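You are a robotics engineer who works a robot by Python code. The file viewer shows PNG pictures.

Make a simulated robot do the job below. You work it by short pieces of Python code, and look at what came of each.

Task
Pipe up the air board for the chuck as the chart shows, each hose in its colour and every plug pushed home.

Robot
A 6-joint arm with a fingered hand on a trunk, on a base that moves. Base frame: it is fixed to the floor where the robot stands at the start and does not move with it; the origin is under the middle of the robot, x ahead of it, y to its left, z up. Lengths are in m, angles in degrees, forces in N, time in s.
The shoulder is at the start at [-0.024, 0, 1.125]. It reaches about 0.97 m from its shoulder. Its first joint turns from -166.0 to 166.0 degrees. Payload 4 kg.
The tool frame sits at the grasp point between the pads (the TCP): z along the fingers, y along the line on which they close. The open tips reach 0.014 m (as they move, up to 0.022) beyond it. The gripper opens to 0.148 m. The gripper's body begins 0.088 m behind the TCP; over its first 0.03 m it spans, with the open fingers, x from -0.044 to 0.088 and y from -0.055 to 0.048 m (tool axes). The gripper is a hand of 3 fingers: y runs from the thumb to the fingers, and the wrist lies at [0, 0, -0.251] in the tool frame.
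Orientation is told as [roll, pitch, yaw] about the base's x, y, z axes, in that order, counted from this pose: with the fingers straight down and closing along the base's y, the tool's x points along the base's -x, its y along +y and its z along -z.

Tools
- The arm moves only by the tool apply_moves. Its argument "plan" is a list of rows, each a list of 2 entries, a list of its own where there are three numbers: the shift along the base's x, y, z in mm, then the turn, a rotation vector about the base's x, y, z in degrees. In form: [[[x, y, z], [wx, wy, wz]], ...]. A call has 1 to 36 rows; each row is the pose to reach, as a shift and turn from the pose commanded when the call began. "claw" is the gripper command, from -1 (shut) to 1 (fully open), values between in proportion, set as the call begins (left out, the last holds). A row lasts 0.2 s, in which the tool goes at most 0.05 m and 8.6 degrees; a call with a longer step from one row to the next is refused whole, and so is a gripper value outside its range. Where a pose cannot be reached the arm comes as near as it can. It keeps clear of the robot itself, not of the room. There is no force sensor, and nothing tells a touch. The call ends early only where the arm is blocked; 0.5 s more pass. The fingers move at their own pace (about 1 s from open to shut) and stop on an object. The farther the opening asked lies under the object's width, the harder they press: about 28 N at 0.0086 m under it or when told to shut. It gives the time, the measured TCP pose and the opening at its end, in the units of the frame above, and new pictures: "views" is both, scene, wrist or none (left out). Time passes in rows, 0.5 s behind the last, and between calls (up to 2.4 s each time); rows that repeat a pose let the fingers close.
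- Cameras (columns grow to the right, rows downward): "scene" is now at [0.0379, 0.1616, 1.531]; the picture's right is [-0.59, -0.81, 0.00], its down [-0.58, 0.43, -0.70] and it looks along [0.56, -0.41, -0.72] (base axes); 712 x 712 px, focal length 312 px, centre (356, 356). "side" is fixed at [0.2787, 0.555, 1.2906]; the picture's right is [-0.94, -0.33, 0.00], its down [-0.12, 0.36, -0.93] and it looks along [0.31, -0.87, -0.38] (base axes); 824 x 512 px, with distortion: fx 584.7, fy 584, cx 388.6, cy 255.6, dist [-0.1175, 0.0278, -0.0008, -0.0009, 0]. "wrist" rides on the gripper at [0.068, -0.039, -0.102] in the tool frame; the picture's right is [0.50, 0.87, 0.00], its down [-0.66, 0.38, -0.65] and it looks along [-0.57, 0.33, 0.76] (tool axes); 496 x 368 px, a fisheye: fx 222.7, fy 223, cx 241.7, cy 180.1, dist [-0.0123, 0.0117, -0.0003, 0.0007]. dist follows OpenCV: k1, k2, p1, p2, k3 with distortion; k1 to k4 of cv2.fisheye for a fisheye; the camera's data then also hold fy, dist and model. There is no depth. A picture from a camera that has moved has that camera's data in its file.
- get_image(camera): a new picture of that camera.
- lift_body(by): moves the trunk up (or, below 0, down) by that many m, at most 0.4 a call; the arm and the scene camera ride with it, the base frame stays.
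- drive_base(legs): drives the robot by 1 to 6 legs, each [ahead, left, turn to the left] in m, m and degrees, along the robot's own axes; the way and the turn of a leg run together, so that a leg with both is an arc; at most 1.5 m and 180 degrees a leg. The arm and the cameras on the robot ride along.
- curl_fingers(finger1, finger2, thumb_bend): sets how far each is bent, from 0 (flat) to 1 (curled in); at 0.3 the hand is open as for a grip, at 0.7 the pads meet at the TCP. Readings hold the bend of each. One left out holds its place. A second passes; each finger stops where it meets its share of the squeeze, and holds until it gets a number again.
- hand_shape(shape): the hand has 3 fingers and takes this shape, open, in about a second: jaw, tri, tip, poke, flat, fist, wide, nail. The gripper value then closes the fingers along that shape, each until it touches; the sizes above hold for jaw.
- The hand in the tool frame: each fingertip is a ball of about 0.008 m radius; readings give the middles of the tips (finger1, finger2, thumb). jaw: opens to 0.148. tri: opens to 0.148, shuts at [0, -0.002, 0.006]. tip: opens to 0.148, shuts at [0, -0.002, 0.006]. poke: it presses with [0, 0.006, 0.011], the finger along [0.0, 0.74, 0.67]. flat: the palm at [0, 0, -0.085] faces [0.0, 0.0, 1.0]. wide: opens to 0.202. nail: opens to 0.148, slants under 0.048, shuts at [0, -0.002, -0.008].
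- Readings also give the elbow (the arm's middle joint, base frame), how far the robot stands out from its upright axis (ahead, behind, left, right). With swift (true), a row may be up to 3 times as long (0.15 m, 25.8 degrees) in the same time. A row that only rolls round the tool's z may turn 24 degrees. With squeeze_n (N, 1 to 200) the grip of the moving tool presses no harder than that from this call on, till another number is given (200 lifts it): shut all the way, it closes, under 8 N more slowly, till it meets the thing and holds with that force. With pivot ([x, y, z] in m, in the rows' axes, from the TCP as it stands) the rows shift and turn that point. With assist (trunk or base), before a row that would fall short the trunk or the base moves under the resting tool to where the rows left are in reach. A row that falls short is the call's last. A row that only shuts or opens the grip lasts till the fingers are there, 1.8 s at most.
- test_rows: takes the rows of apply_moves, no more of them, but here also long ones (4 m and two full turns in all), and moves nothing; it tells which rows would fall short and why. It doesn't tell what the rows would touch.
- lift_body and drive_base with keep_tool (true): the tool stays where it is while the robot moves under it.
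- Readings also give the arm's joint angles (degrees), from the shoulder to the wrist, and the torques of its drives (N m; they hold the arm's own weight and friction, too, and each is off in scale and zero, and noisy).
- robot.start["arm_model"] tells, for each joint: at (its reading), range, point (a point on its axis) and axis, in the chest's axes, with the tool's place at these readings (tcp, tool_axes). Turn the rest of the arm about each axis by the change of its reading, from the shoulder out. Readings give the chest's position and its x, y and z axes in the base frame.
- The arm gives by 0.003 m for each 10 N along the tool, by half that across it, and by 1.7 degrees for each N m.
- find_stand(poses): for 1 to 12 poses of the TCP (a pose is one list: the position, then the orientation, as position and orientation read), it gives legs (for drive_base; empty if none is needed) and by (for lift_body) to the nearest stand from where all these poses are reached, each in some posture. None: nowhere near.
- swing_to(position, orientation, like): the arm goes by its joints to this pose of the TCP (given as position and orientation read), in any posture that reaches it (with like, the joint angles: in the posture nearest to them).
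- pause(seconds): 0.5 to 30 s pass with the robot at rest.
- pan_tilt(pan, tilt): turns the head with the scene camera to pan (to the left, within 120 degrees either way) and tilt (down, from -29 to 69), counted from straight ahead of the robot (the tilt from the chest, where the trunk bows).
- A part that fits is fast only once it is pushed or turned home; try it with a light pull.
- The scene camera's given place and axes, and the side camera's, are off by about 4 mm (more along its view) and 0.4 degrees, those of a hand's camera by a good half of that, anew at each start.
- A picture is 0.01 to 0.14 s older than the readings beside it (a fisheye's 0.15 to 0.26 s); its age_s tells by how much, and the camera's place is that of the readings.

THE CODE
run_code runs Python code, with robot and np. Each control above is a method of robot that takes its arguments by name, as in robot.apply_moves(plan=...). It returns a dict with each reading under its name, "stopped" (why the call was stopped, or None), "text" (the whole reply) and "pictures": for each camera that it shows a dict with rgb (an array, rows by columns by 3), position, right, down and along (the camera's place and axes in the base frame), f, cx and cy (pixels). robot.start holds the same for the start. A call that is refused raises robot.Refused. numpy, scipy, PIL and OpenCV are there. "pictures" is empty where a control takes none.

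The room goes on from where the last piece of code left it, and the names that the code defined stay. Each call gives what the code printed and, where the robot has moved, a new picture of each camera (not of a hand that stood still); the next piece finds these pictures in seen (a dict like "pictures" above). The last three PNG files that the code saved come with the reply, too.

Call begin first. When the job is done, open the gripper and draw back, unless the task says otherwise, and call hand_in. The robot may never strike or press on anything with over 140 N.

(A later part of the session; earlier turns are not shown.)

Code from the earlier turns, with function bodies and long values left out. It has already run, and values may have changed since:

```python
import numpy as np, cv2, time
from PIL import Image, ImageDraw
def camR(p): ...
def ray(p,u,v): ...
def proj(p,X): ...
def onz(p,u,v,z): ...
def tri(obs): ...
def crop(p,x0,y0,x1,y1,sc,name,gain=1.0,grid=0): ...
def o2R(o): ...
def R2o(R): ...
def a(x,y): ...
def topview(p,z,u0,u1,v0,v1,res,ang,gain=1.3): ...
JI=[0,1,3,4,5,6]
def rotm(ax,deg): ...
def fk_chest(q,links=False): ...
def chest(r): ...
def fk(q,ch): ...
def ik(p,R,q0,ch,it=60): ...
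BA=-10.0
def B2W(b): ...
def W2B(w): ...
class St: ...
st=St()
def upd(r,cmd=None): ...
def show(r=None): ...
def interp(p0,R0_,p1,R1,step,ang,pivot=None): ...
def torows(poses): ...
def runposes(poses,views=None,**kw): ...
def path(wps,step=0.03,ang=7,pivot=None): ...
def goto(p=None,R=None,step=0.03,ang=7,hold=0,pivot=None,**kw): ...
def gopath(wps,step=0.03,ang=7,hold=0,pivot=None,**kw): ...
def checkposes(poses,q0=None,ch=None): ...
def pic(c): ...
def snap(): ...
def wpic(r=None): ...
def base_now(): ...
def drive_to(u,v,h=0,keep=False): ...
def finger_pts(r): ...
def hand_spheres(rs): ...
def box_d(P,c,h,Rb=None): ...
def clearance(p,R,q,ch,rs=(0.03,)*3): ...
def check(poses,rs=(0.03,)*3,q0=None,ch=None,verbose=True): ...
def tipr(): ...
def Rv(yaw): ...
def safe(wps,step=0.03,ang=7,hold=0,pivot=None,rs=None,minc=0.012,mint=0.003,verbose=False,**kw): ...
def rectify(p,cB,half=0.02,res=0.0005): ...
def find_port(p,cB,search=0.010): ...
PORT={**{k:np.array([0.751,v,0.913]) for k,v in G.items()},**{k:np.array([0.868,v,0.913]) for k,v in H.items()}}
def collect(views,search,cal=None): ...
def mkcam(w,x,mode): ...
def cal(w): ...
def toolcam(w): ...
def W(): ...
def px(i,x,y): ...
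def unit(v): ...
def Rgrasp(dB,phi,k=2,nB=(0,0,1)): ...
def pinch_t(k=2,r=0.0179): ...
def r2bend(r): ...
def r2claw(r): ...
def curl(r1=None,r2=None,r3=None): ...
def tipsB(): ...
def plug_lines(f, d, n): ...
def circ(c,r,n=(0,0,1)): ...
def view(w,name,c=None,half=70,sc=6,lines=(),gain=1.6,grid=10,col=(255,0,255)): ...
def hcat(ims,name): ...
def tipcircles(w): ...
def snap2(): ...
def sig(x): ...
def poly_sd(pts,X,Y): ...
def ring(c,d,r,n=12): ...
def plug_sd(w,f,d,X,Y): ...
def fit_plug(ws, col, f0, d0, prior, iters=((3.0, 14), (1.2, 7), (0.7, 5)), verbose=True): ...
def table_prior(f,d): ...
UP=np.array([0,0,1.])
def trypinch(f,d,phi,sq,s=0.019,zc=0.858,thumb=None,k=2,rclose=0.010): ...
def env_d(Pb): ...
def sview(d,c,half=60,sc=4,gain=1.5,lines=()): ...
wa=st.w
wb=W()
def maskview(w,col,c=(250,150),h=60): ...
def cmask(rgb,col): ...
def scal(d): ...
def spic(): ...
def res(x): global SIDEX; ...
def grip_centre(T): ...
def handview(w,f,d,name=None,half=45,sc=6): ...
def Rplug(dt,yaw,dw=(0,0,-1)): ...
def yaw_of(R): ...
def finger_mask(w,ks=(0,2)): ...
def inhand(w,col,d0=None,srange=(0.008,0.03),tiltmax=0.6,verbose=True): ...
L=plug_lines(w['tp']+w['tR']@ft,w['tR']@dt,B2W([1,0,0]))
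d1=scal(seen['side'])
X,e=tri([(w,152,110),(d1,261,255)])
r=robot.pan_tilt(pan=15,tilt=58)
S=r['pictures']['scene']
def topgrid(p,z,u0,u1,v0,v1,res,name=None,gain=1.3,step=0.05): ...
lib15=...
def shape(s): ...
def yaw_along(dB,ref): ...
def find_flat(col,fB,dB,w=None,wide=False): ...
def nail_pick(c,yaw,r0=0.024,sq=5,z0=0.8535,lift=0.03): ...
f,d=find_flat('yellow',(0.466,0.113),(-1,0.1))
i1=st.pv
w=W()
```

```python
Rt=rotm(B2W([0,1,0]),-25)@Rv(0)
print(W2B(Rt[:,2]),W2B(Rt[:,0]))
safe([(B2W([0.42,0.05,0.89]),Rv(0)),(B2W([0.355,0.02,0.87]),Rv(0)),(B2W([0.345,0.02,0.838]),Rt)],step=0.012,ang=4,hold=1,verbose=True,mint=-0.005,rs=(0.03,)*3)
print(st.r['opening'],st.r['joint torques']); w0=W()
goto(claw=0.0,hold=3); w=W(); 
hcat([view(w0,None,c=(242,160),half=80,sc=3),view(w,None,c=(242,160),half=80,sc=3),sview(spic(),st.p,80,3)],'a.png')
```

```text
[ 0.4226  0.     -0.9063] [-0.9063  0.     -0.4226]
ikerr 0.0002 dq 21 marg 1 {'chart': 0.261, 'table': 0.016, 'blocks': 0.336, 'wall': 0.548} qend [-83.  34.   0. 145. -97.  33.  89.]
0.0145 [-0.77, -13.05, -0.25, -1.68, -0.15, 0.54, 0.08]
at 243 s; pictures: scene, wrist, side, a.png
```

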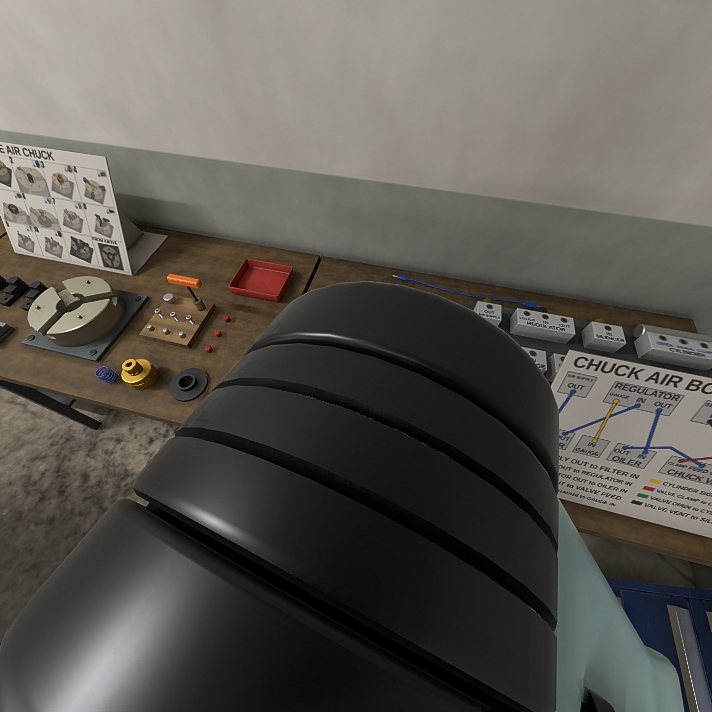

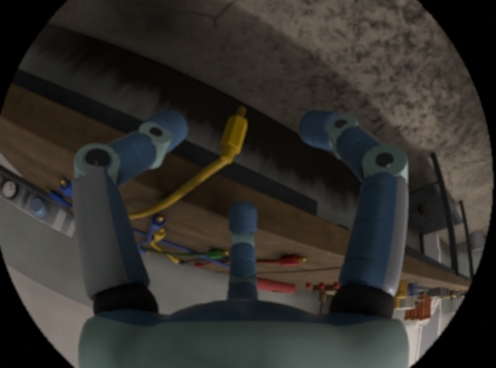

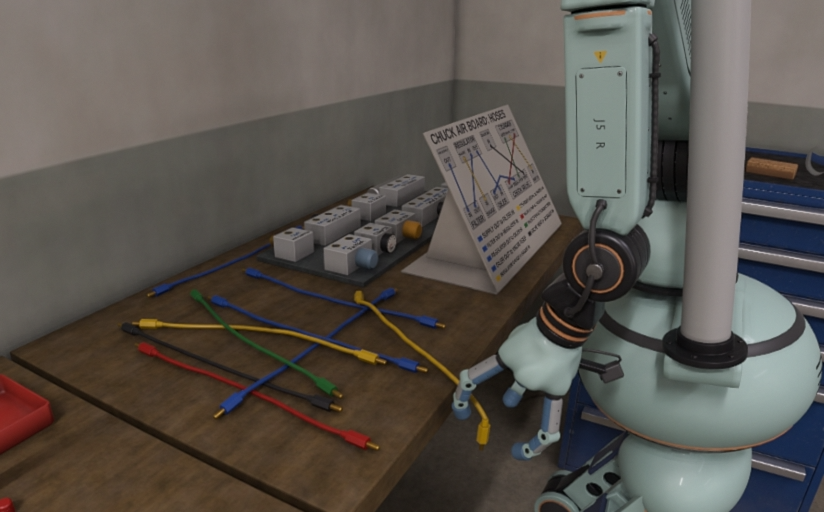

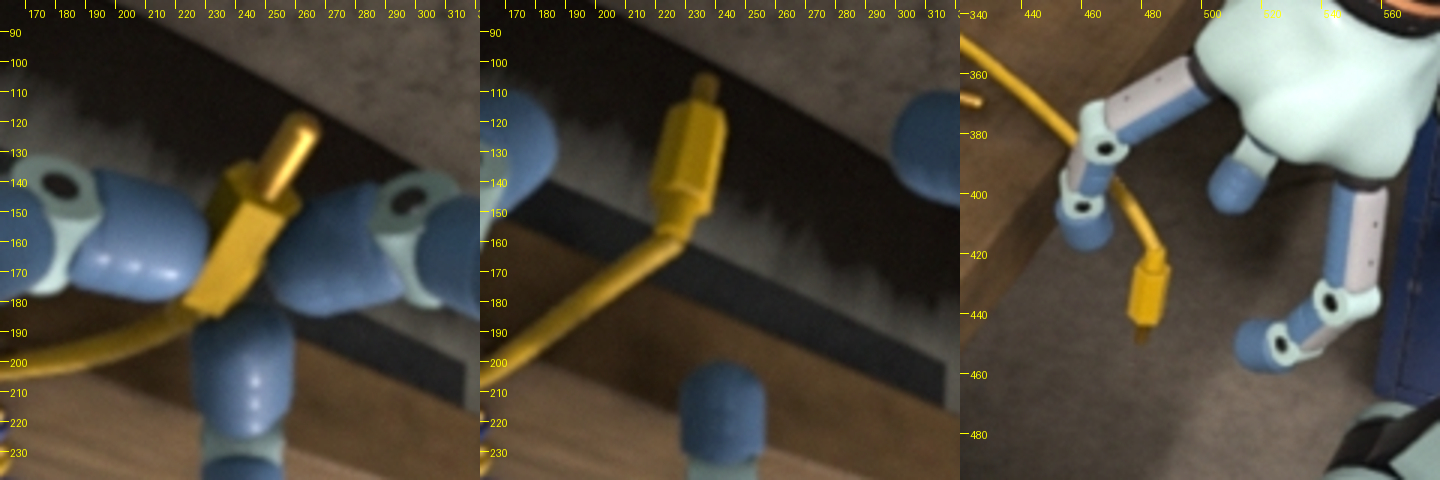

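```python
lib16=r'''
def clearance(p,R,q,ch,rs=(0.03,)*3):
    H=hand_spheres(rs); Ph=p+H[:,:3]@R.T; rad=H[:,3]
    _,_,pts,_=fk_chest(q,True); pts=ch[0]+pts@ch[1].T
    A=[pts[1]+(pts[2]-pts[1])*t for t in np.linspace(0,1,8)]+[pts[3]+(pts[4]-pts[3])*t for t in np.linspace(0,1,7)]
    P=np.vstack([Ph,A]); rad=np.r_[rad,[0.062]*8,[0.055]*7]
    o={k:float((v-rad).min()) for k,v in env_d(W2B(P)).items()}
    Pc=(P-ch[0])@ch[1]
    o['mast']=float((np.hypot(Pc[:,0]+0.0,Pc[:,1]-0.205)-0.03-rad)[Pc[:,2]>-0.25].min())
    o['dome']=float((np.linalg.norm(Pc-[0.02,0,-0.31],axis=1)-0.15-rad)[:len(Ph)].min())
    return o
'''
exec(lib16)
w0=st.w; d0_=spic()
X,e=tri([(w0,235.5,104),(d0_,480,449)]); X2,e2=tri([(w0,225,158),(d0_,485,418)]); print(W2B(X),e,W2B(X2),e2)
print(clearance(st.p,st.R,st.q,chest(st.r)))
shape('jaw') if False else None
safe([(B2W([0.36,0.02,0.88]),None),(B2W([0.385,0.02,0.90]),Rv(0))],step=0.015,ang=4,verbose=True,mint=-0.005); print(st.q)
shape('jaw')
safe([(B2W([0.375,0.02,0.885]),Rv(-30))],hold=2,verbose=True); wa=W()
safe([(B2W([0.375,0.02,0.885]),Rv(-110))],hold=2,verbose=True); wb=W()
d=unit(X-X2); f,d,e=fit_plug([wa,wb],'yellow',X-d*0.014,d,lambda f,d: np.zeros(1)); print(W2B(f),W2B(d),e)
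L=plug_lines(f,d,B2W([1,0,0]))
hcat([view(w,None,c=proj(w,f),half=50,sc=4,lines=L,gain=2.2) for w in (wa,wb)]+[sview(spic(),f,50,4,lines=L)],'a.png')
```

```text
[0.371  0.0119 0.771 ] [0.0014 0.0014] [0.3673 0.016  0.8267] [0.0002 0.0002]
{'chart': 0.2658797718639547, 'table': 0.03072808305005166, 'blocks': 0.39560448552191874, 'wall': 0.6919053736777935, 'mast': -0.030646361734062953, 'dome': 0.09425105822463996}
ikerr 0.0001 dq 16 marg 1 {'chart': 0.246, 'table': 0.023, 'blocks': 0.352, 'wall': 0.635, 'mast': -0.034, 'dome': 0.096} qend [-59.  18.   0. 138. -18.  22. -15.]
STOP/ERR None 0.035227471023028464 22.500219357997448
Traceback (most recent call last):
  File "code44", line 18, in <module>
    safe([(B2W([0.36,0.02,0.88]),None),(B2W([0.385,0.02,0.90]),Rv(0))],step=0.015,ang=4,verbose=True,mint=-0.005); print(st.q)
    ~~~~^^^^^^^^^^^^^^^^^^^^^^^^^^^^^^^^^^^^^^^^^^^^^^^^^^^^^^^^^^^^^^^^^^^^^^^^^^^^^^^^^^^^^^^^^^^^^^^^^^^^^^^^^
Exception: stopped
at 246 s; pictures: scene, wrist, side
```

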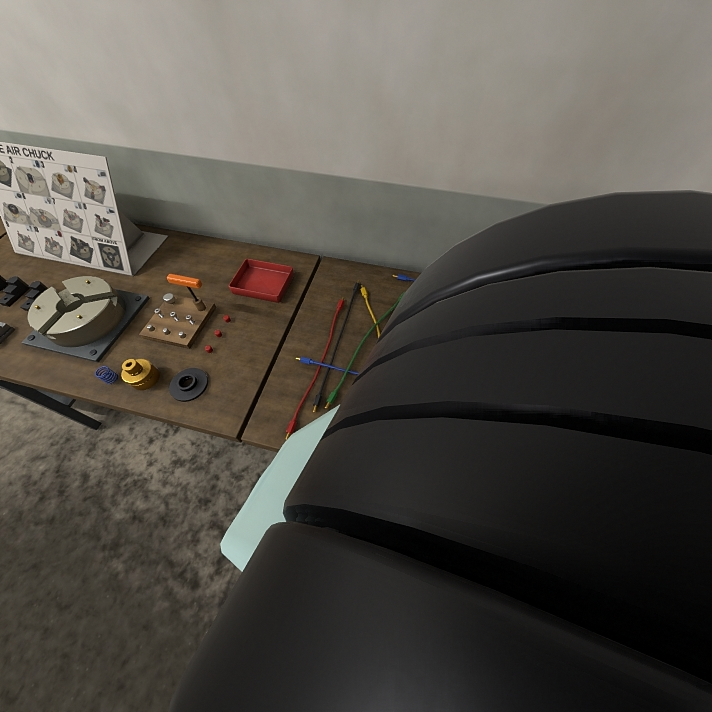

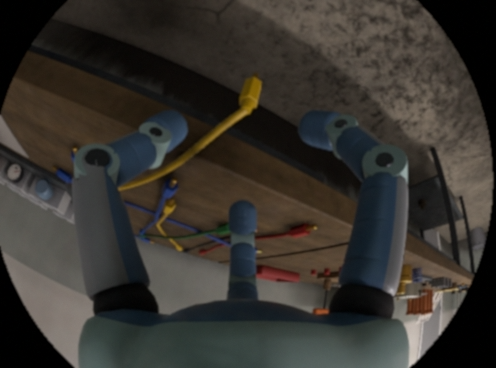

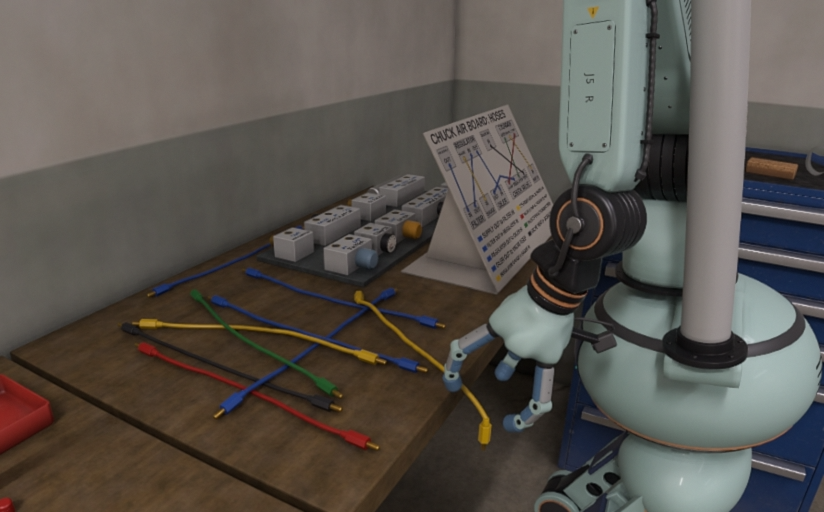

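```python
print(st.r['text'])
ps=path([(B2W([0.40,0.02,0.885]),None),(B2W([0.40,0.02,0.885]),Rv(0))],0.015,4); check(ps); print(robot.test_rows(plan=torows(ps))['text'])
```

```text
clock: 245.7
position: [0.3572, -0.0403, 0.8766]
orientation: [-0.1, -22.5, -10.0]
opening: 0.0721
shape: nail
bend: [0.5, 0.5, 0.5]
fingertips: [[0.039, 0.0229, 0.006], [-0.0393, 0.0233, 0.0061], [0.0001, -0.0453, 0.006]]
joint angles: [-79.3, 24.5, 0.0, 145.7, -83.5, 29.6, 69.9]
joint torques: [-1.3, -11.99, -0.17, -2.66, -0.09, 0.58, 0.0]
elbow: [0.2698, -0.1225, 1.4435]
out of reach, approached as far as the arm can: row 3 (row 3: the arm would meet the robot's body; short by 0.006 m and 0.0 degrees)
joints allow a turn about the tool's z of: [100.0, -240.0]
trunk travel left (down, up): [-0.275, 0.042]
robot x, y, heading: [0.1844, -0.2957, -10.3]
stands out: [0.26, 0.278, 0.35, 0.26]
chest position: [0.1327, -0.2863, 1.1304]
chest axes: [[0.9749, -0.1789, -0.1323], [0.1805, 0.9836, -0.0002], [0.1301, -0.0237, 0.9912]]
head pan, tilt: [14.9, 57.9]
ikerr 0.0002 dq 16 marg 2 {'chart': 0.249, 'table': 0.021, 'blocks': 0.342, 'wall': 0.625, 'mast': -0.016, 'dome': 0.119} qend [-57.  20.   0. 137. -19.  20. -16.]
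every row is in reach
fingertips at the last pose, as now bent (base frame): [[0.363, -0.022, 0.88], [0.439, -0.036, 0.88], [0.389, -0.096, 0.88]]
at 246 s; pictures: scene, wrist, side
```

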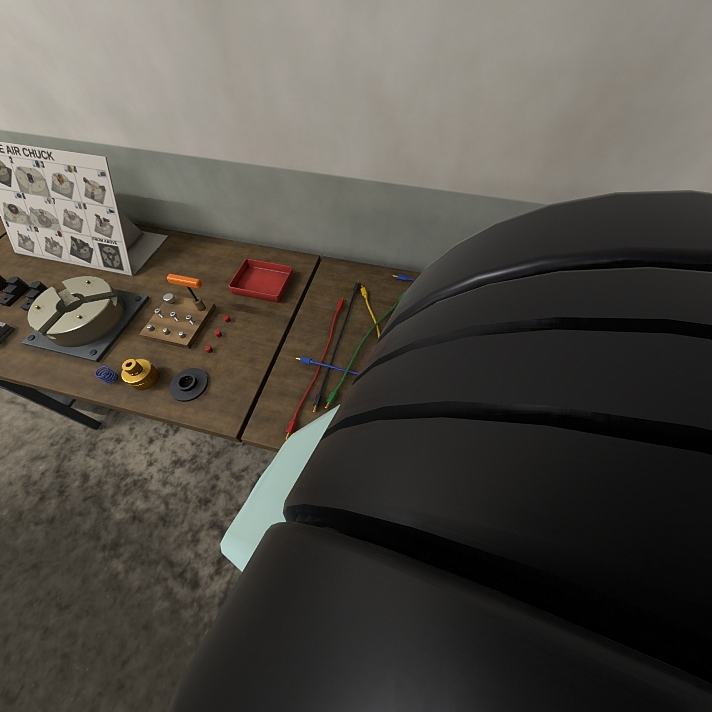

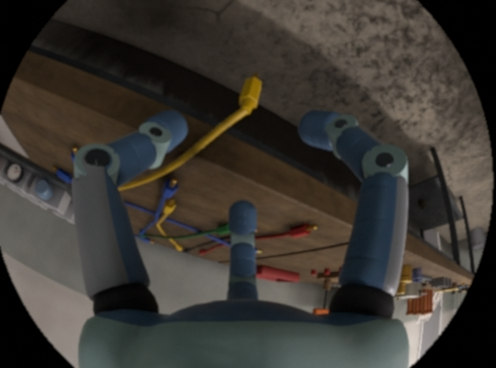

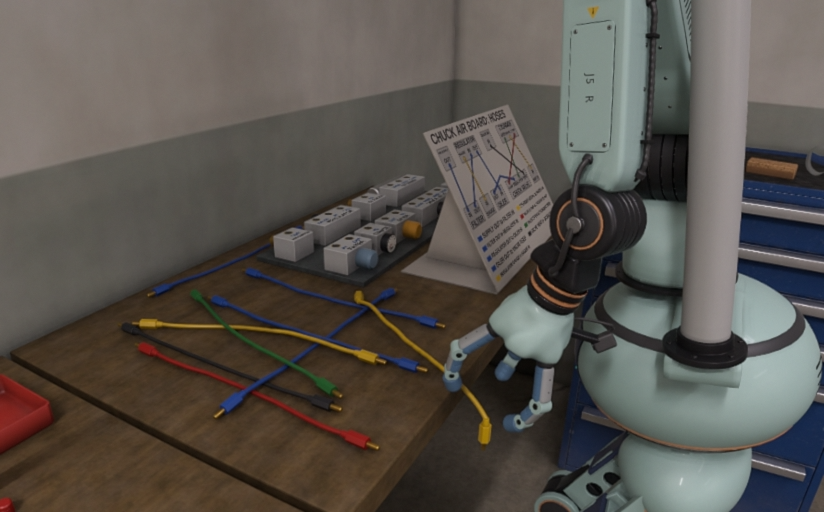

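```python
runposes(ps); show()
safe([(B2W([0.42,0.02,0.93]),Rv(0))])
r=drive_to(0.06,-0.15,0,keep=True); show()
shape('jaw')
safe([(B2W([0.375,0.02,0.885]),Rv(-30))],hold=2,verbose=True); wa=W()
safe([(B2W([0.375,0.02,0.885]),Rv(-110))],hold=2,verbose=True); wb=W()
d=unit(X-X2); f,d,e=fit_plug([wa,wb],'yellow',X-d*0.014,d,lambda f,d: np.zeros(1)); print(W2B(f),W2B(d),e)
L=plug_lines(f,d,B2W([1,0,0]))
hcat([view(w,None,c=proj(w,f),half=50,sc=4,lines=L,gain=2.2) for w in (wa,wb)]+[sview(spic(),f,50,4,lines=L)],'a.png')
```

```text
t 247.9 B [0.3988 0.0175 0.8858] ori [0.2, 0.3, -10.2] open 0.072 bend [0.5, 0.5, 0.5] q [-56.3, 20.0, 0.0, 137.0, -18.3, 19.7, -16.9] stop None
base (array([ 0.0602, -0.1488]), -0.5) None chest [ 0.0027 -0.1518  1.1285] [0.428, 0.278, 0.349, 0.26]
t 253.4 B [0.4159 0.0175 0.9329] ori [0.2, 0.2, -10.1] open 0.072 bend [0.5, 0.5, 0.5] q [-24.6, 18.1, 0.0, 120.8, -5.2, 34.4, -61.5] stop None
ikerr 0.0000 dq 8 marg 18 {'chart': 0.219, 'table': 0.021, 'blocks': 0.324, 'wall': 0.588, 'mast': 0.104, 'dome': 0.212} qend [-27.  21.   0. 129.  -9.  24. -25.]
ikerr 0.0002 dq 7 marg 18 {'chart': 0.218, 'table': 0.021, 'blocks': 0.307, 'wall': 0.614, 'mast': 0.104, 'dome': 0.193} qend [-27.  21.   0. 129.  -9.  24.  55.]
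[0.3638 0.0178 0.7949] [-0.0387  0.0375 -0.9985] 0.18394255741015425
at 259 s; pictures: scene, wrist, side, a.png
```

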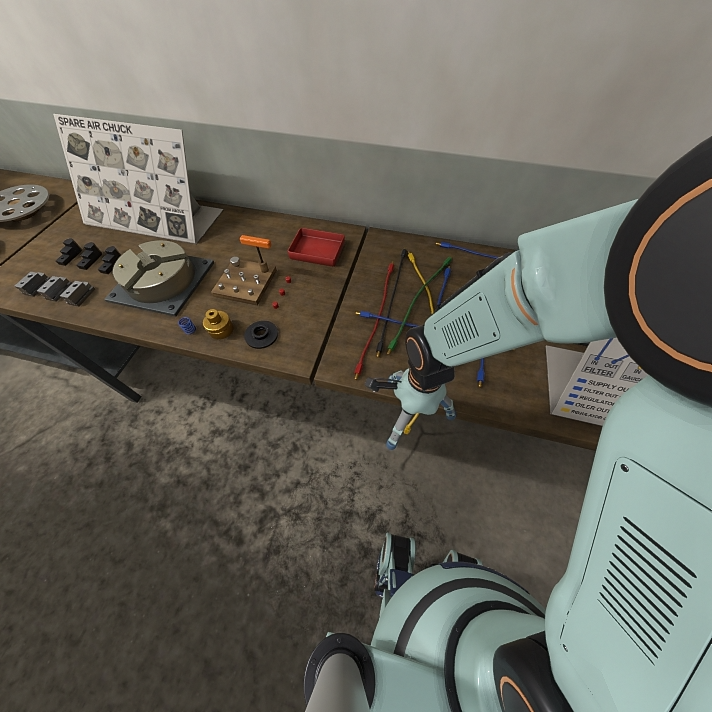

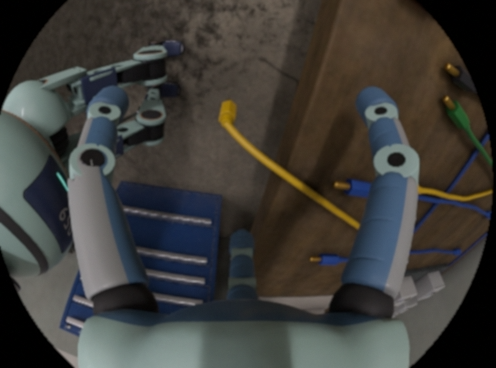

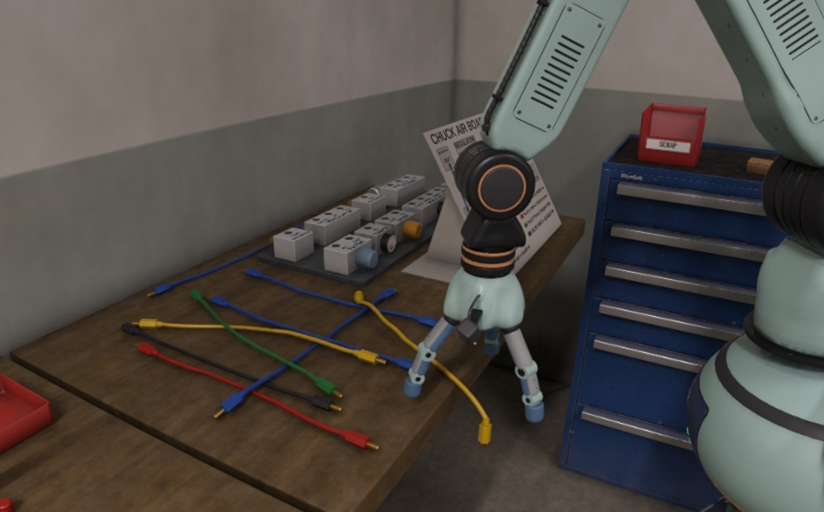

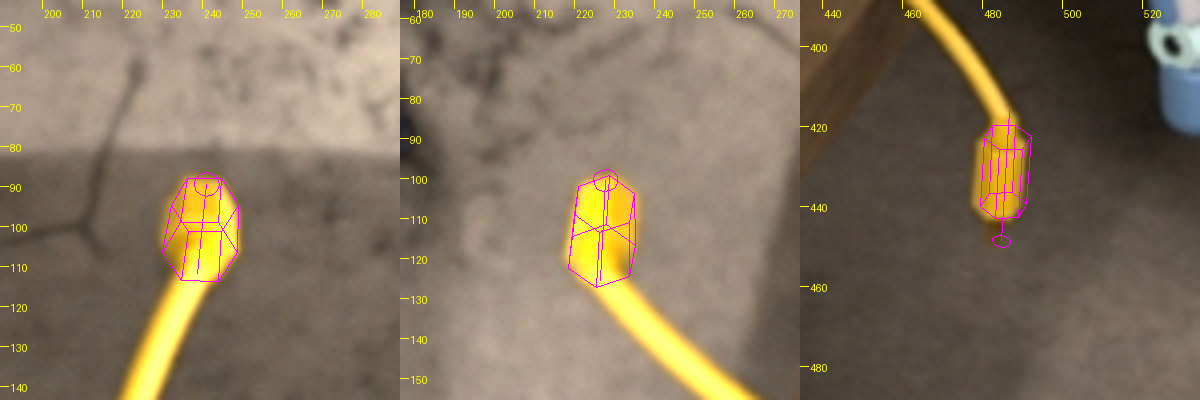

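```python
c=f-d*0.019; R=Rv(-100); p=c-R@[0,0,0.006]
safe([(p+[0,0,0.05],R)],claw=r2claw(0.023),hold=2,rs=(0.023,)*3,squeeze_n=8)
safe([(p,R)],step=0.008,hold=1,rs=(0.023,)*3,verbose=True); print(st.r['joint torques'])
ims=[]; snap2()
goto(claw=-1,squeeze_n=8,hold=4); snap2()
goto(squeeze_n=25,hold=3); snap2(); print(grip_centre(st.w['tips']))
hcat(ims,'a.png')
```

```text
ikerr 0.0002 dq 1 marg 16 {'chart': 0.251, 'table': 0.014, 'blocks': 0.361, 'wall': 0.66, 'mast': 0.104, 'dome': 0.222} qend [-27.  31.   0. 130. -15.  13.  51.]
[-0.3, -14.71, -0.25, -3.27, -0.15, 0.05, 0.08]
[[0.0197, 0.0113, 0.0058], [-0.02, 0.0104, 0.006], [0.0007, -0.0226, 0.0066]] [0.62, 0.62, 0.62] 0.0294 0.1 [0.8148 0.8146 0.814 ]
[[0.0098, 0.0064, 0.0061], [-0.0094, 0.0066, 0.006], [0.0003, -0.013, 0.0052]] [0.68, 0.68, 0.67] 0.0089 0.11 [0.8146 0.8147 0.8155]
[[0.0094, 0.0058, 0.005], [-0.01, 0.0064, 0.0049], [0.0005, -0.0125, 0.0046]] [0.69, 0.69, 0.67] 0.0097 0.1 [0.8157 0.8158 0.8161]
(array([-0.0005, -0.0007,  0.0048]), np.float64(0.011899135427824635))
at 267 s; pictures: scene, wrist, side, a.png
```

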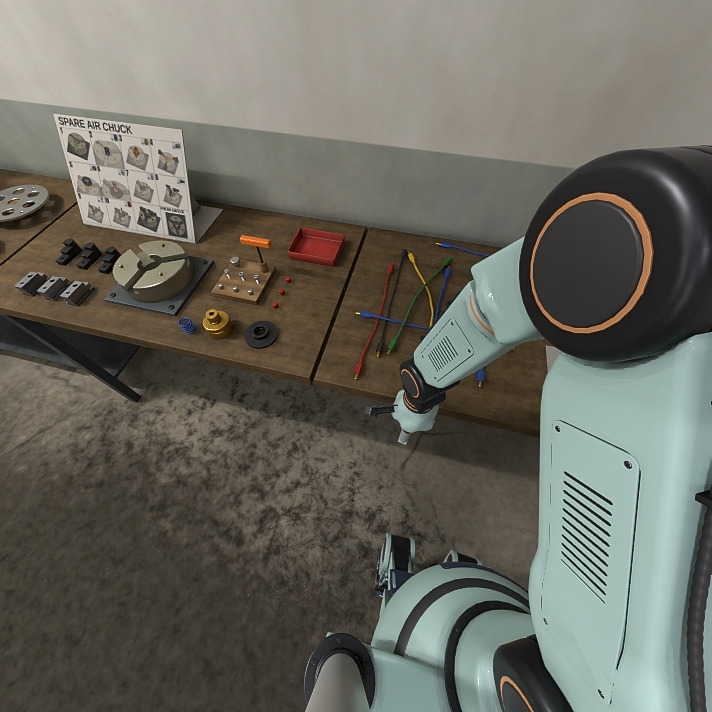

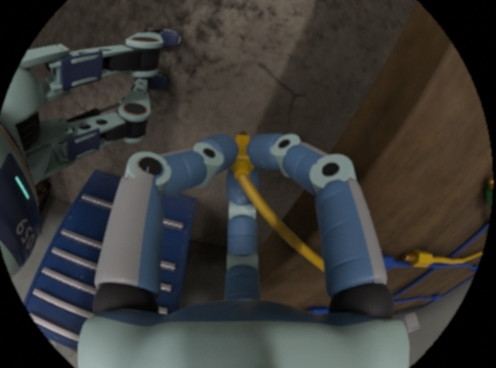

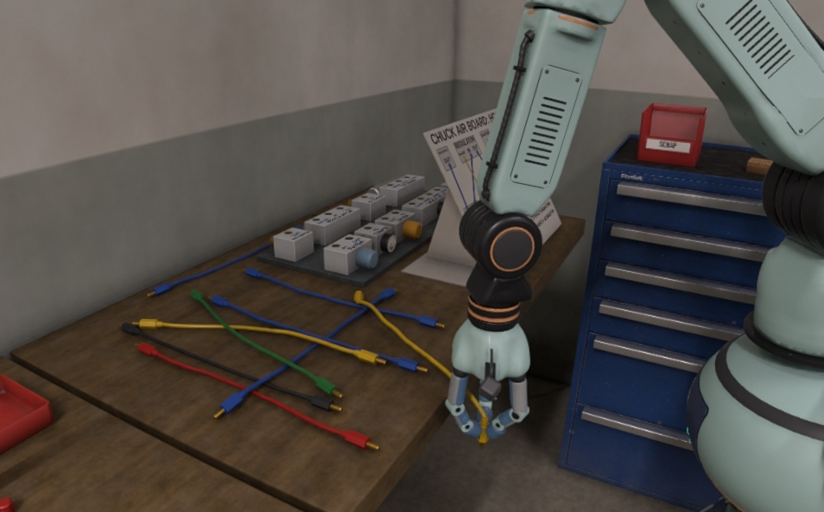

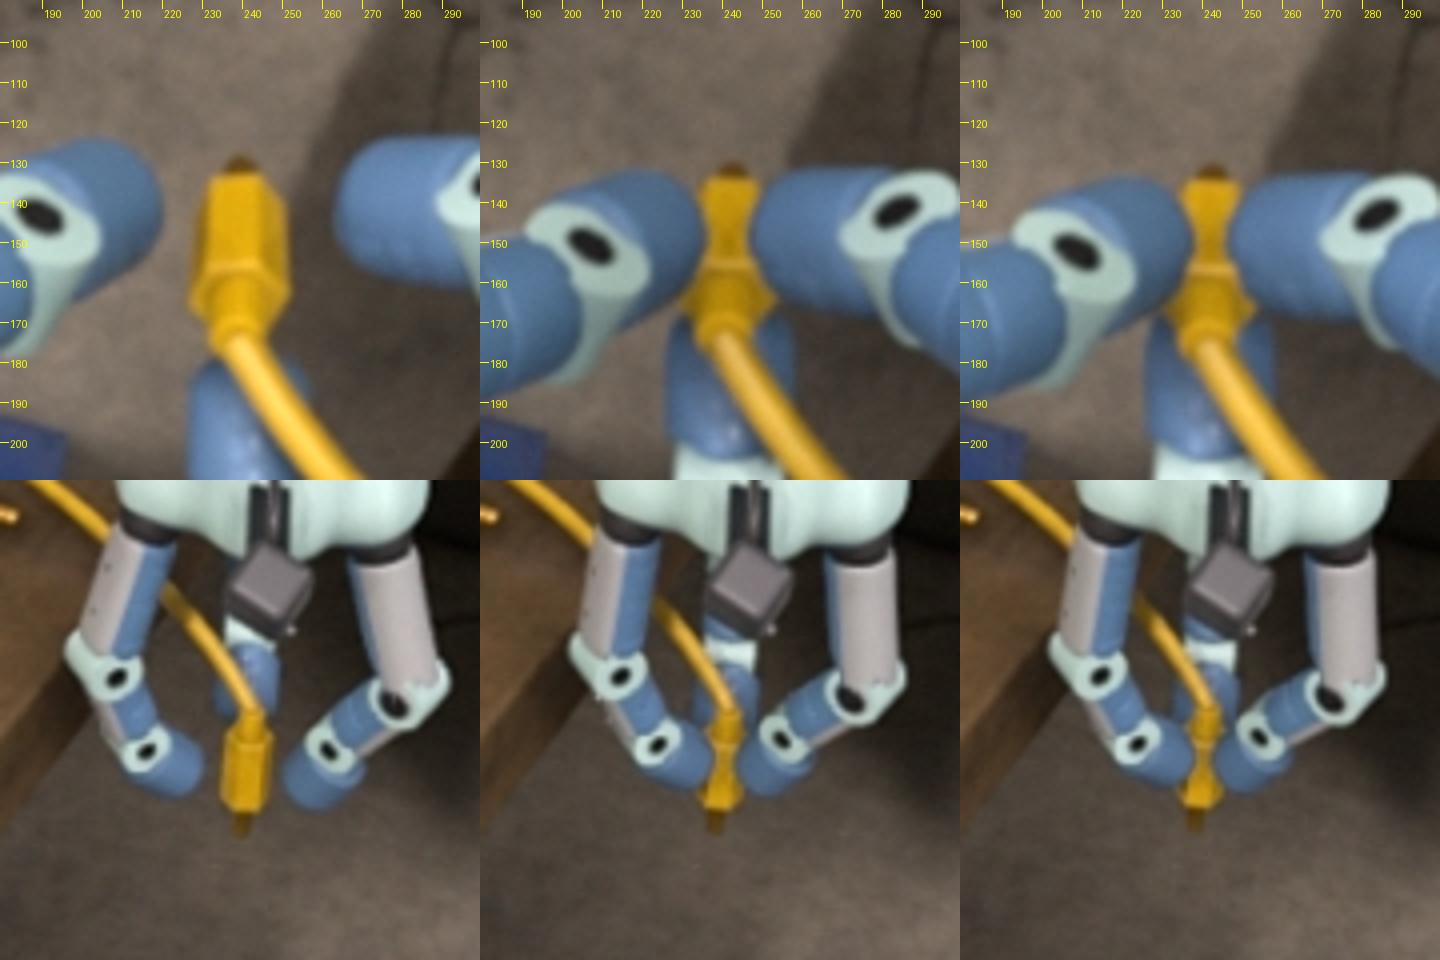

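```python
lib17=r'''
def held(tag=''):
    c,rad=grip_centre(st.r['fingertips']); print('held',tag,'c',(c*1000).round(1),'rad %.1f'%(rad*1000),'open',st.r['opening'])
    if rad<0.009: raise Exception('lost')
'''
exec(lib17)
safe([(st.cp+[0,0,0.08],None),(B2W([0.45,-0.02,1.03]),None)],step=0.015,hold=1); held()
safe([(B2W([0.55,-0.06,1.15]),Rv(-70)),(B2W([0.58,-0.08,1.22]),Rv(-40))],step=0.015,ang=4,hold=2); held()
w=W(); d1=spic(); ft,dt=inhand(w,'yellow',d0=np.array([0,0,1.]),tiltmax=0.3)
L=plug_lines(w['tp']+w['tR']@ft,w['tR']@dt,B2W([1,0,0]))
hcat([handview(w,ft,dt),sview(d1,st.p,30,9,lines=L)],'a.png')
```

```text
held  c [-0.2 -0.9  4.8] rad 11.7 open 0.0097
held  c [-0.2 -0.9  4.8] rad 11.7 open 0.0096
inhand tip [-41.1  25.9 118.9] d [-0.33   0.216  0.919] tilt 23.2 s 110.2 c [-0.2 -0.9  4.8] [ 0. -0.] rad 11.7 cost 88
at 275 s; pictures: scene, wrist, side, a.png
```

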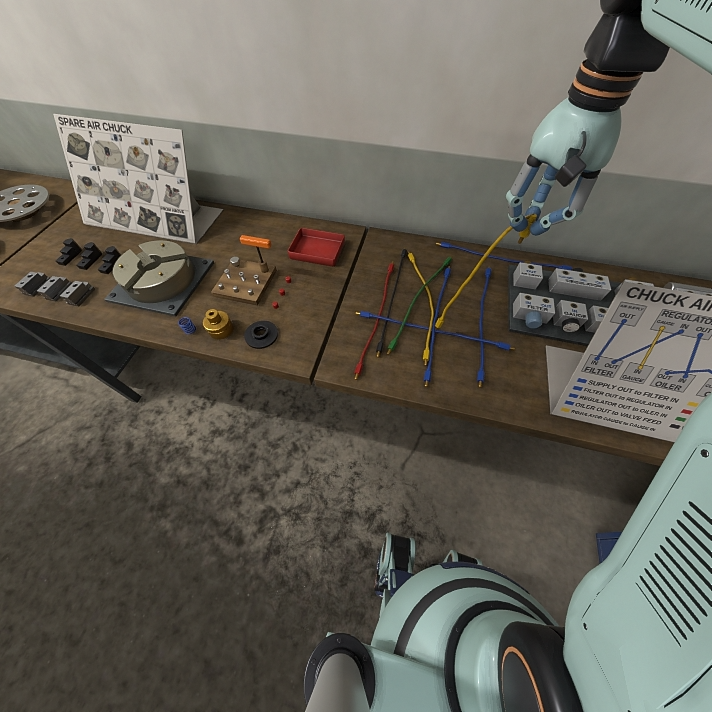

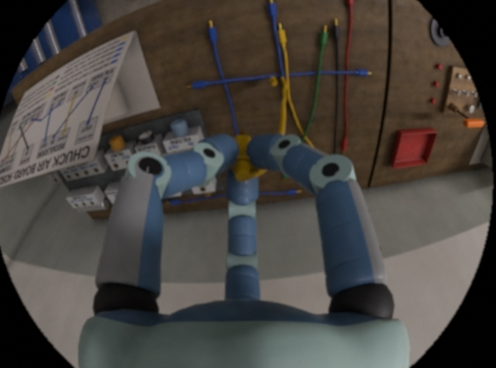

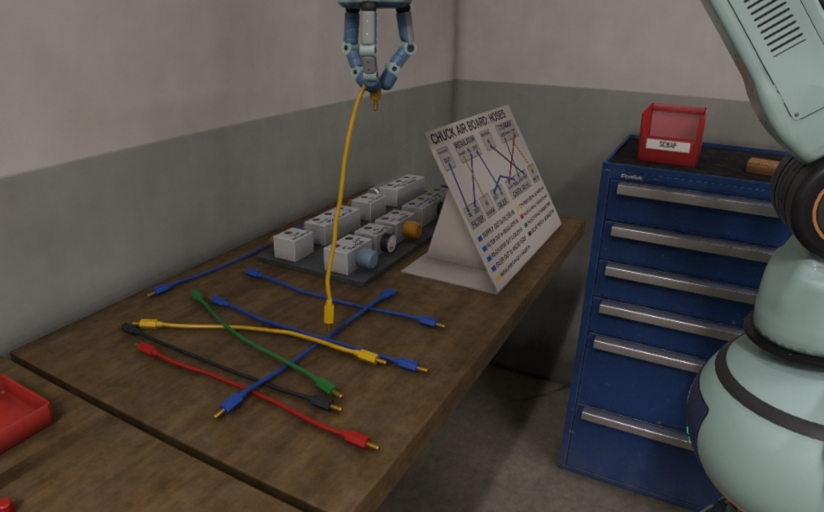

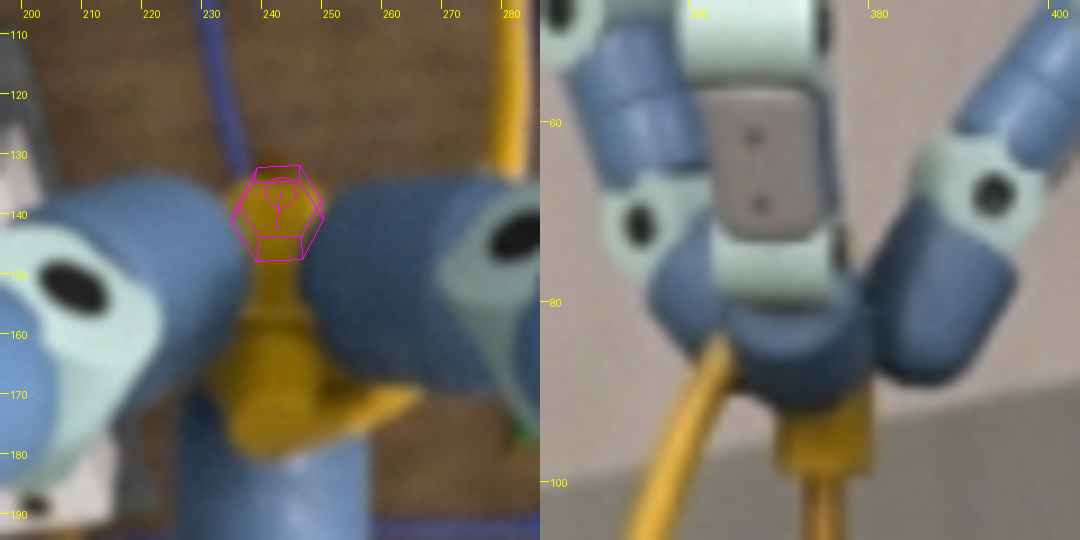

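```python
c,rad=grip_centre(w['tips']); dt=np.array([0,0,1.]); ft=c+dt*0.019
L=plug_lines(w['tp']+w['tR']@ft,w['tR']@dt,B2W([1,0,0]))
tcw=[circ(w['tp']+w['tR']@t,0.008,w['tp']+w['tR']@t-d1['position']) for t in w['tips']]
hcat([view(toolcam(w),None,c=(242,152),half=32,sc=10,gain=2.2,lines=plug_lines(ft,dt,np.array([0.866,-0.5,0]))),view(d1,None,c=(375,92),half=25,sc=13,lines=L+tcw,grid=5)],'a.png')
```

```text
at 275 s; pictures: a.png
```

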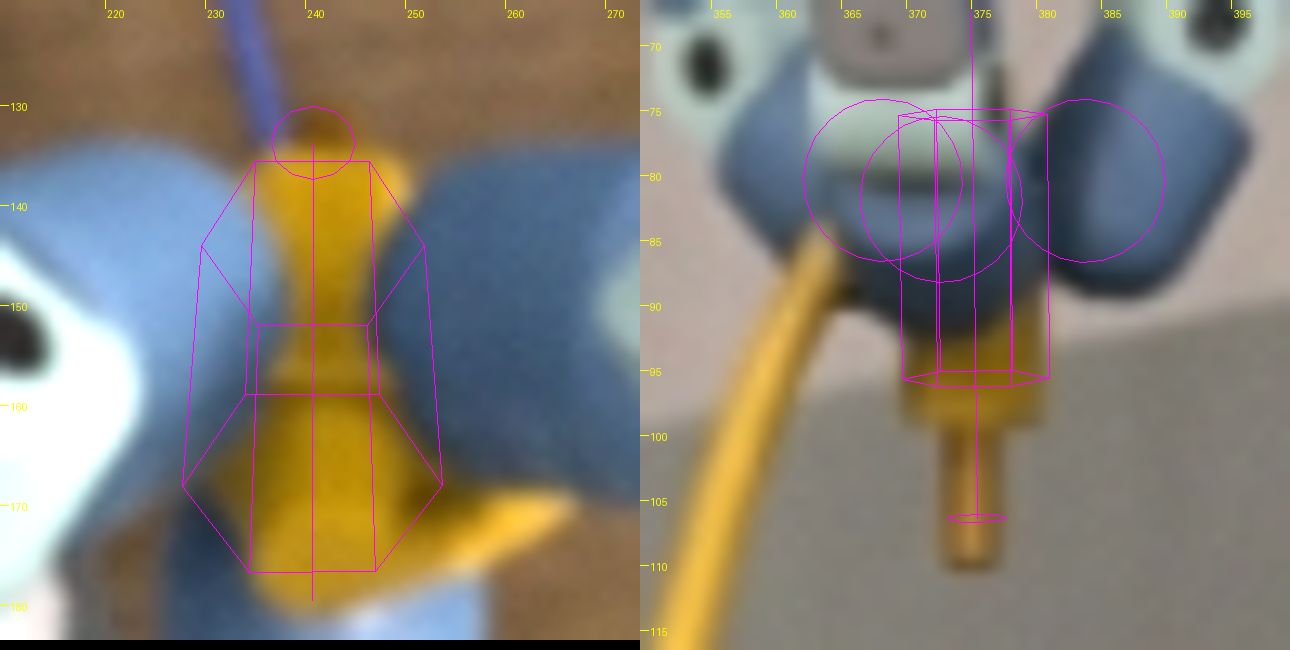

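```python
safe([(B2W([0.52,-0.10,1.31]),Rv(0))],step=0.015,ang=4,hold=1,verbose=True); held()
r=drive_to(0.27,-0.25,0); held(); show()
safe([(B2W([0.785,-0.25,1.30]),Rv(0))],step=0.012,ang=4,hold=3,verbose=True); held()
r=robot.pan_tilt(pan=-5,tilt=52); upd(r,(st.cp,st.cR))
```

```text
ikerr 0.0001 dq 4 marg 16 {'chart': 0.198, 'table': 0.364, 'blocks': 0.35, 'wall': 0.451, 'mast': 0.115, 'dome': 0.552} qend [ -7.  11.   0.  63.  -1.  99. -83.]
held  c [-0.2 -0.9  4.8] rad 11.7 open 0.0096
base (array([ 0.2705, -0.2566]), -0.09999999999999964) None chest [ 0.216  -0.2558  1.1297] [0.515, 0.277, 0.349, 0.26]
held  c [-0.2 -0.9  4.8] rad 11.7 open 0.0096
t 282.6 B [ 0.7315 -0.2049  1.3093] ori [0.0, 0.0, -10.0] open 0.0096 bend [0.69, 0.69, 0.67] q [-7.4, 10.8, 0.0, 62.5, -1.1, 99.1, -83.2] stop None
ikerr 0.0000 dq 3 marg 12 {'chart': 0.215, 'table': 0.262, 'blocks': 0.38, 'wall': 0.24, 'mast': 0.115, 'dome': 0.562} qend [ -1.  21.   0.  49.  -0. 103. -89.]
held  c [-0.2 -0.9  4.8] rad 11.7 open 0.0096
at 286 s; pictures: scene, wrist, side
```

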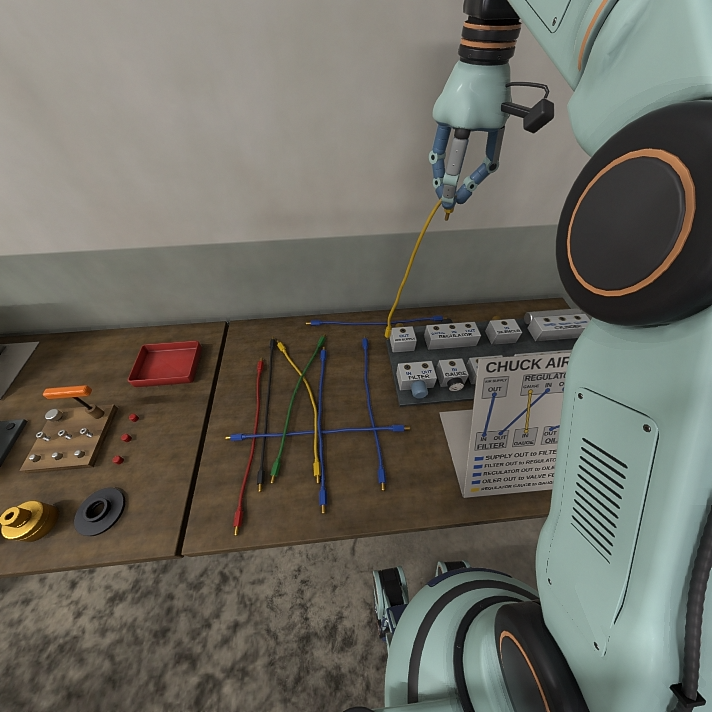

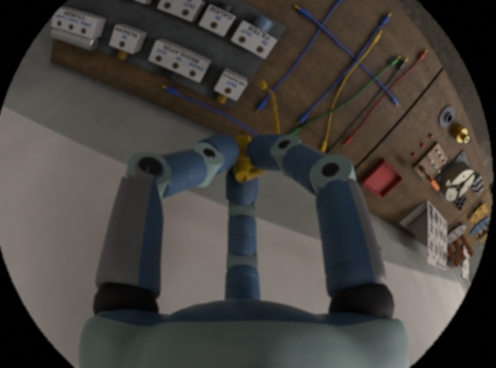

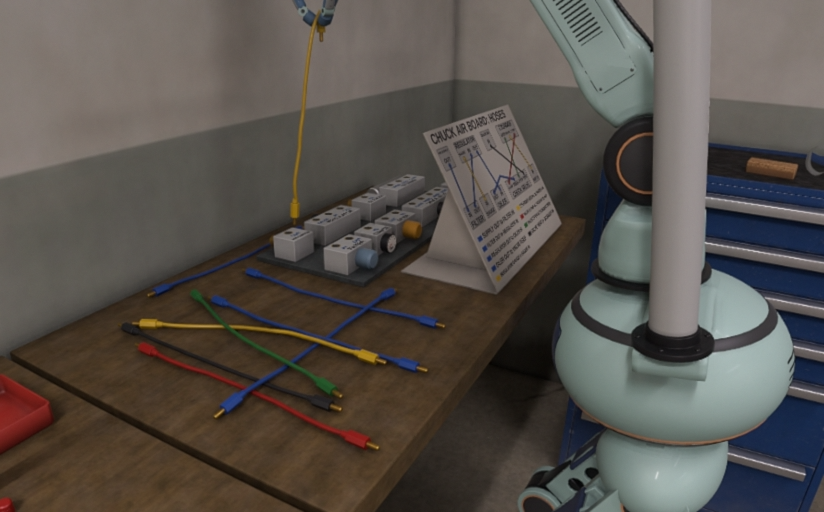

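```python
safe([(B2W([0.785,-0.33,1.29]),None)],step=0.01,hold=3)
safe([(B2W([0.785,-0.34,1.22]),None),(B2W([0.79,-0.42,1.17]),None),(B2W([0.80,-0.52,1.08]),None)],step=0.012,hold=1,verbose=True); held()
r=drive_to(0.275,-0.52,0,keep=True); held(); show()
P1=PORT['c_sig']; tipt=c+np.array([0,0,0.034])
safe([(B2W([0.84,-0.62,1.02]),Rv(0)),(B2W(P1+[0,0,0.03])-Rv(0)@tipt,Rv(0))],step=0.012,hold=2,verbose=True); held(); w=W(); d1=spic()
uv,sc,X=find_port(w,P1,0.004); print(uv,sc,X,P1)
hcat([view(w,None,c=(242,130),half=60,sc=5,lines=[circ(B2W(P1),0.003),circ(B2W(P1),0.0085)]),sview(d1,B2W(P1),60,5)],'a.png')
```

```text
ikerr 0.0002 dq 4 marg 16 {'chart': 0.109, 'table': 0.207, 'blocks': 0.161, 'wall': 0.225, 'mast': 0.115, 'dome': 0.527} qend [  26.   33.    0.   65.    4.   74. -118.]
held  c [-0.2 -0.9  4.8] rad 11.7 open 0.0096
base (array([ 0.2745, -0.5117]), 0.0) None chest [ 0.2186 -0.5124  1.1299] [0.58, 0.278, 0.341, 0.26]
held  c [-0.2 -0.9  4.8] rad 11.7 open 0.0096
t 302.4 B [ 0.8001 -0.5081  1.0799] ori [0.0, 0.0, -9.8] open 0.0096 bend [0.69, 0.69, 0.67] q [-0.6, 22.1, 0.0, 83.4, -0.2, 66.9, -89.6] stop None
ikerr 0.0002 dq 2 marg 49 {'chart': 0.109, 'table': 0.102, 'blocks': 0.055, 'wall': 0.152, 'mast': 0.115, 'dome': 0.476} qend [  15.   44.    0.   63.    2.   66. -106.]
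held  c [-0.2 -0.9  4.8] rad 11.7 open 0.0096
[241.4039 116.4053] 0.9163462519645691 [ 0.8734 -0.6812  0.9063] [ 0.8731 -0.6801  0.9063]
at 307 s; pictures: scene, wrist, side, a.png
```

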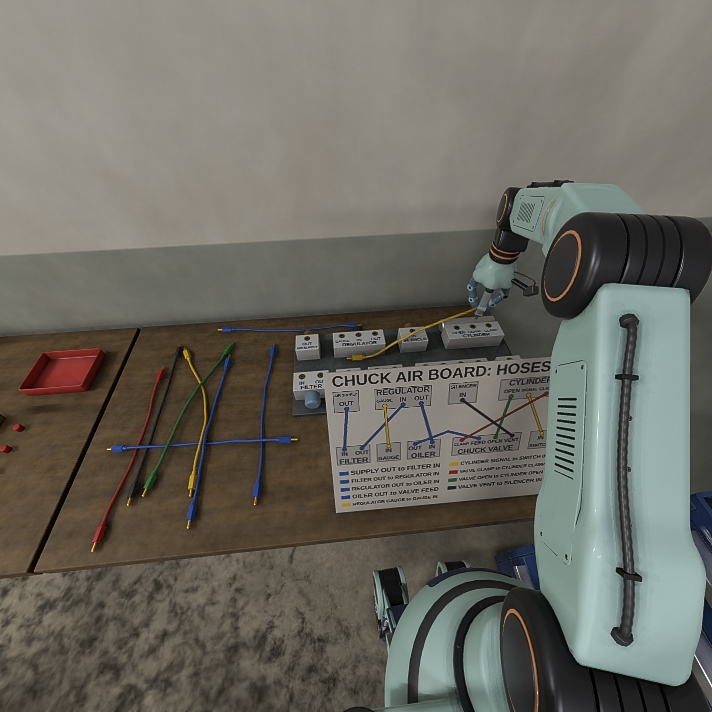

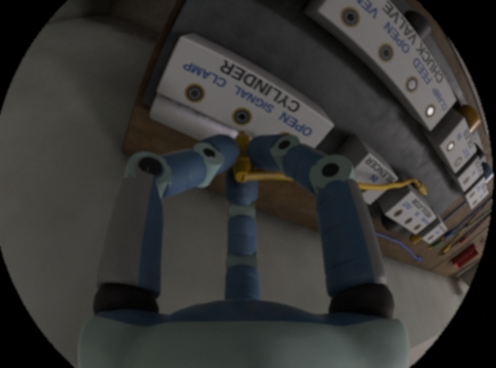

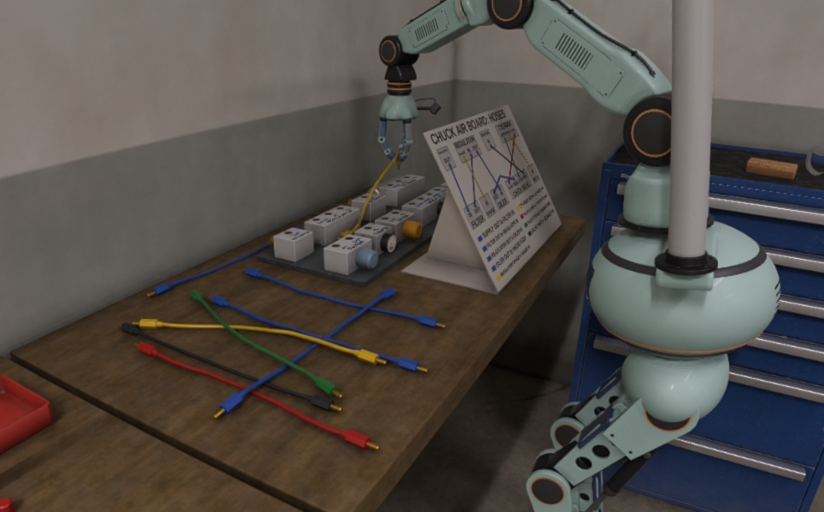

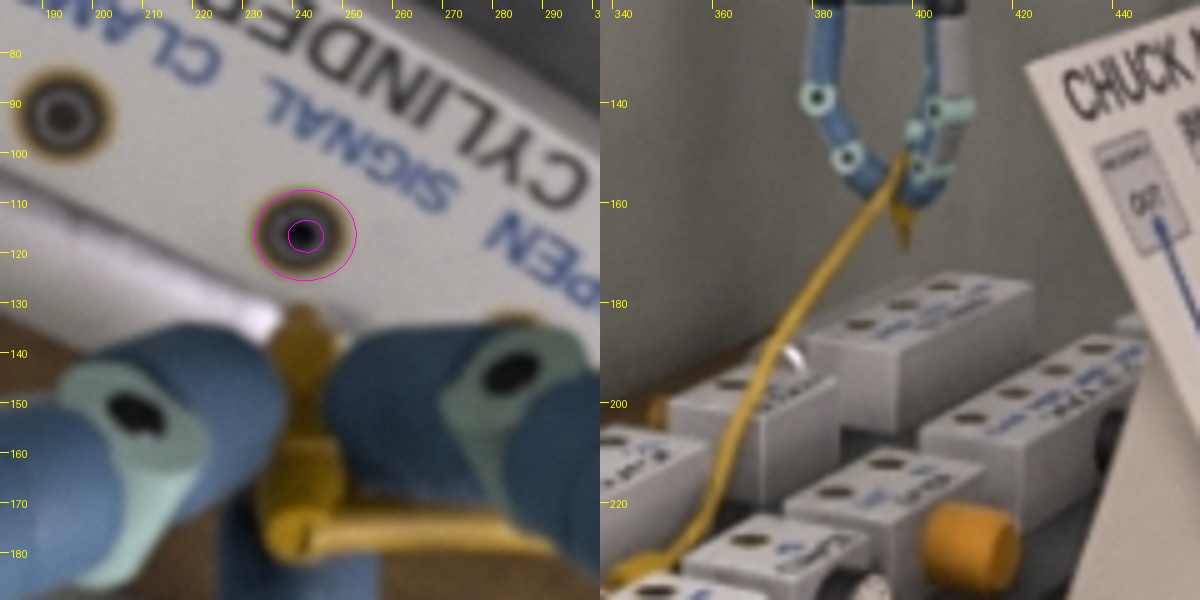

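```python
lib18=r'''
def localize(w,skip=(),verbose=True,maxd=0.23,minsc=0.9):
    D=[];Wt=[];N=[]
    for k,c in PORT.items():
        dist=np.linalg.norm(B2W(c)-w['position'])
        if k in skip or k in DONE or dist>maxd: continue
        q=proj(w,B2W(c))
        if not(15<q[0]<480 and 12<q[1]<300): continue
        uv,sc,X=find_port(w,c,0.004)
        if sc>minsc:
            o=unit(B2W(c)-w['position']); D.append((X-c)[:2]); Wt.append(o[2]**4/dist**2); N.append(k)
    if not D: 
        if verbose: print('no ports seen')
        return np.zeros(3)
    D=np.array(D); Wt=np.array(Wt); m=(D*Wt[:,None]).sum(0)/Wt.sum()
    if verbose: print('loc',N,(D*1000).round(1).tolist(),'->',(m*1000).round(2))
    return np.array([m[0],m[1],0])
def tip_from_px(w,uv,ztool):
    o,d=ray(toolcam(w),*uv); return o+d*(ztool-o[2])/d[2]
def tip_err(w,tipt,port,off):
    return W2B(w['tp']+w['tR']@tipt)-(PORT[port]+off)
def force(r=None,t0=None):
    r=r or st.r; q=np.array(r['joint angles']); ch=chest(r); pp,RR,pts,axs=fk_chest(q,True)
    J=np.cross(axs,pp-pts); tau=(np.array(r['joint torques'])-t0)[JI]; wt=np.array([1/0.5,1/0.8,1/0.4,1/0.1,1/0.08,0])
    F=np.linalg.lstsq(J*wt[:,None],-tau*wt,rcond=None)[0]; return W2B(ch[1]@F)
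DONE=set()
'''
exec(lib18)
tipt=tip_from_px(w,(241.7,133.6),0.0388); print(tipt)
off=localize(w); e=tip_err(w,tipt,'c_sig',off); print(e*1000)
goto(st.cp-B2W(e-[0,0,0.010]),step=0.006,hold=2); w=W(); off=localize(w); e=tip_err(w,tipt,'c_sig',off); print(e*1000); i1=view(w,None,c=(242,135),half=30,sc=8,gain=2,lines=[circ(B2W(P1+off),0.003),circ(B2W(P1+off),0.0085)])
goto(st.cp-B2W(e-[0,0,0.003]),step=0.003,hold=2); w=W(); off=localize(w,skip=['c_sig']); e=tip_err(w,tipt,'c_sig',off); print(e*1000); d1=spic()
hcat([i1,view(w,None,c=(242,135),half=30,sc=8,gain=2,lines=[circ(B2W(P1+off),0.003),circ(B2W(P1+off),0.0085)]),sview(d1,B2W(P1),20,12,gain=2)],'a.png')
```

```text
[-0.0002 -0.0001  0.0388]
loc ['v_open', 'v_vent', 'c_sig', 'c_clamp'] [[0.2, -0.9], [0.3, -0.9], [0.3, -1.1], [0.0, -1.2]] -> [ 0.2  -1.04]
[-0.2629 -0.0272 30.5614]
no ports seen
[-1.4855  0.3552  9.5967]
no ports seen
[0.7138 0.7922 4.1005]
at 310 s; pictures: scene, wrist, side, a.png
```

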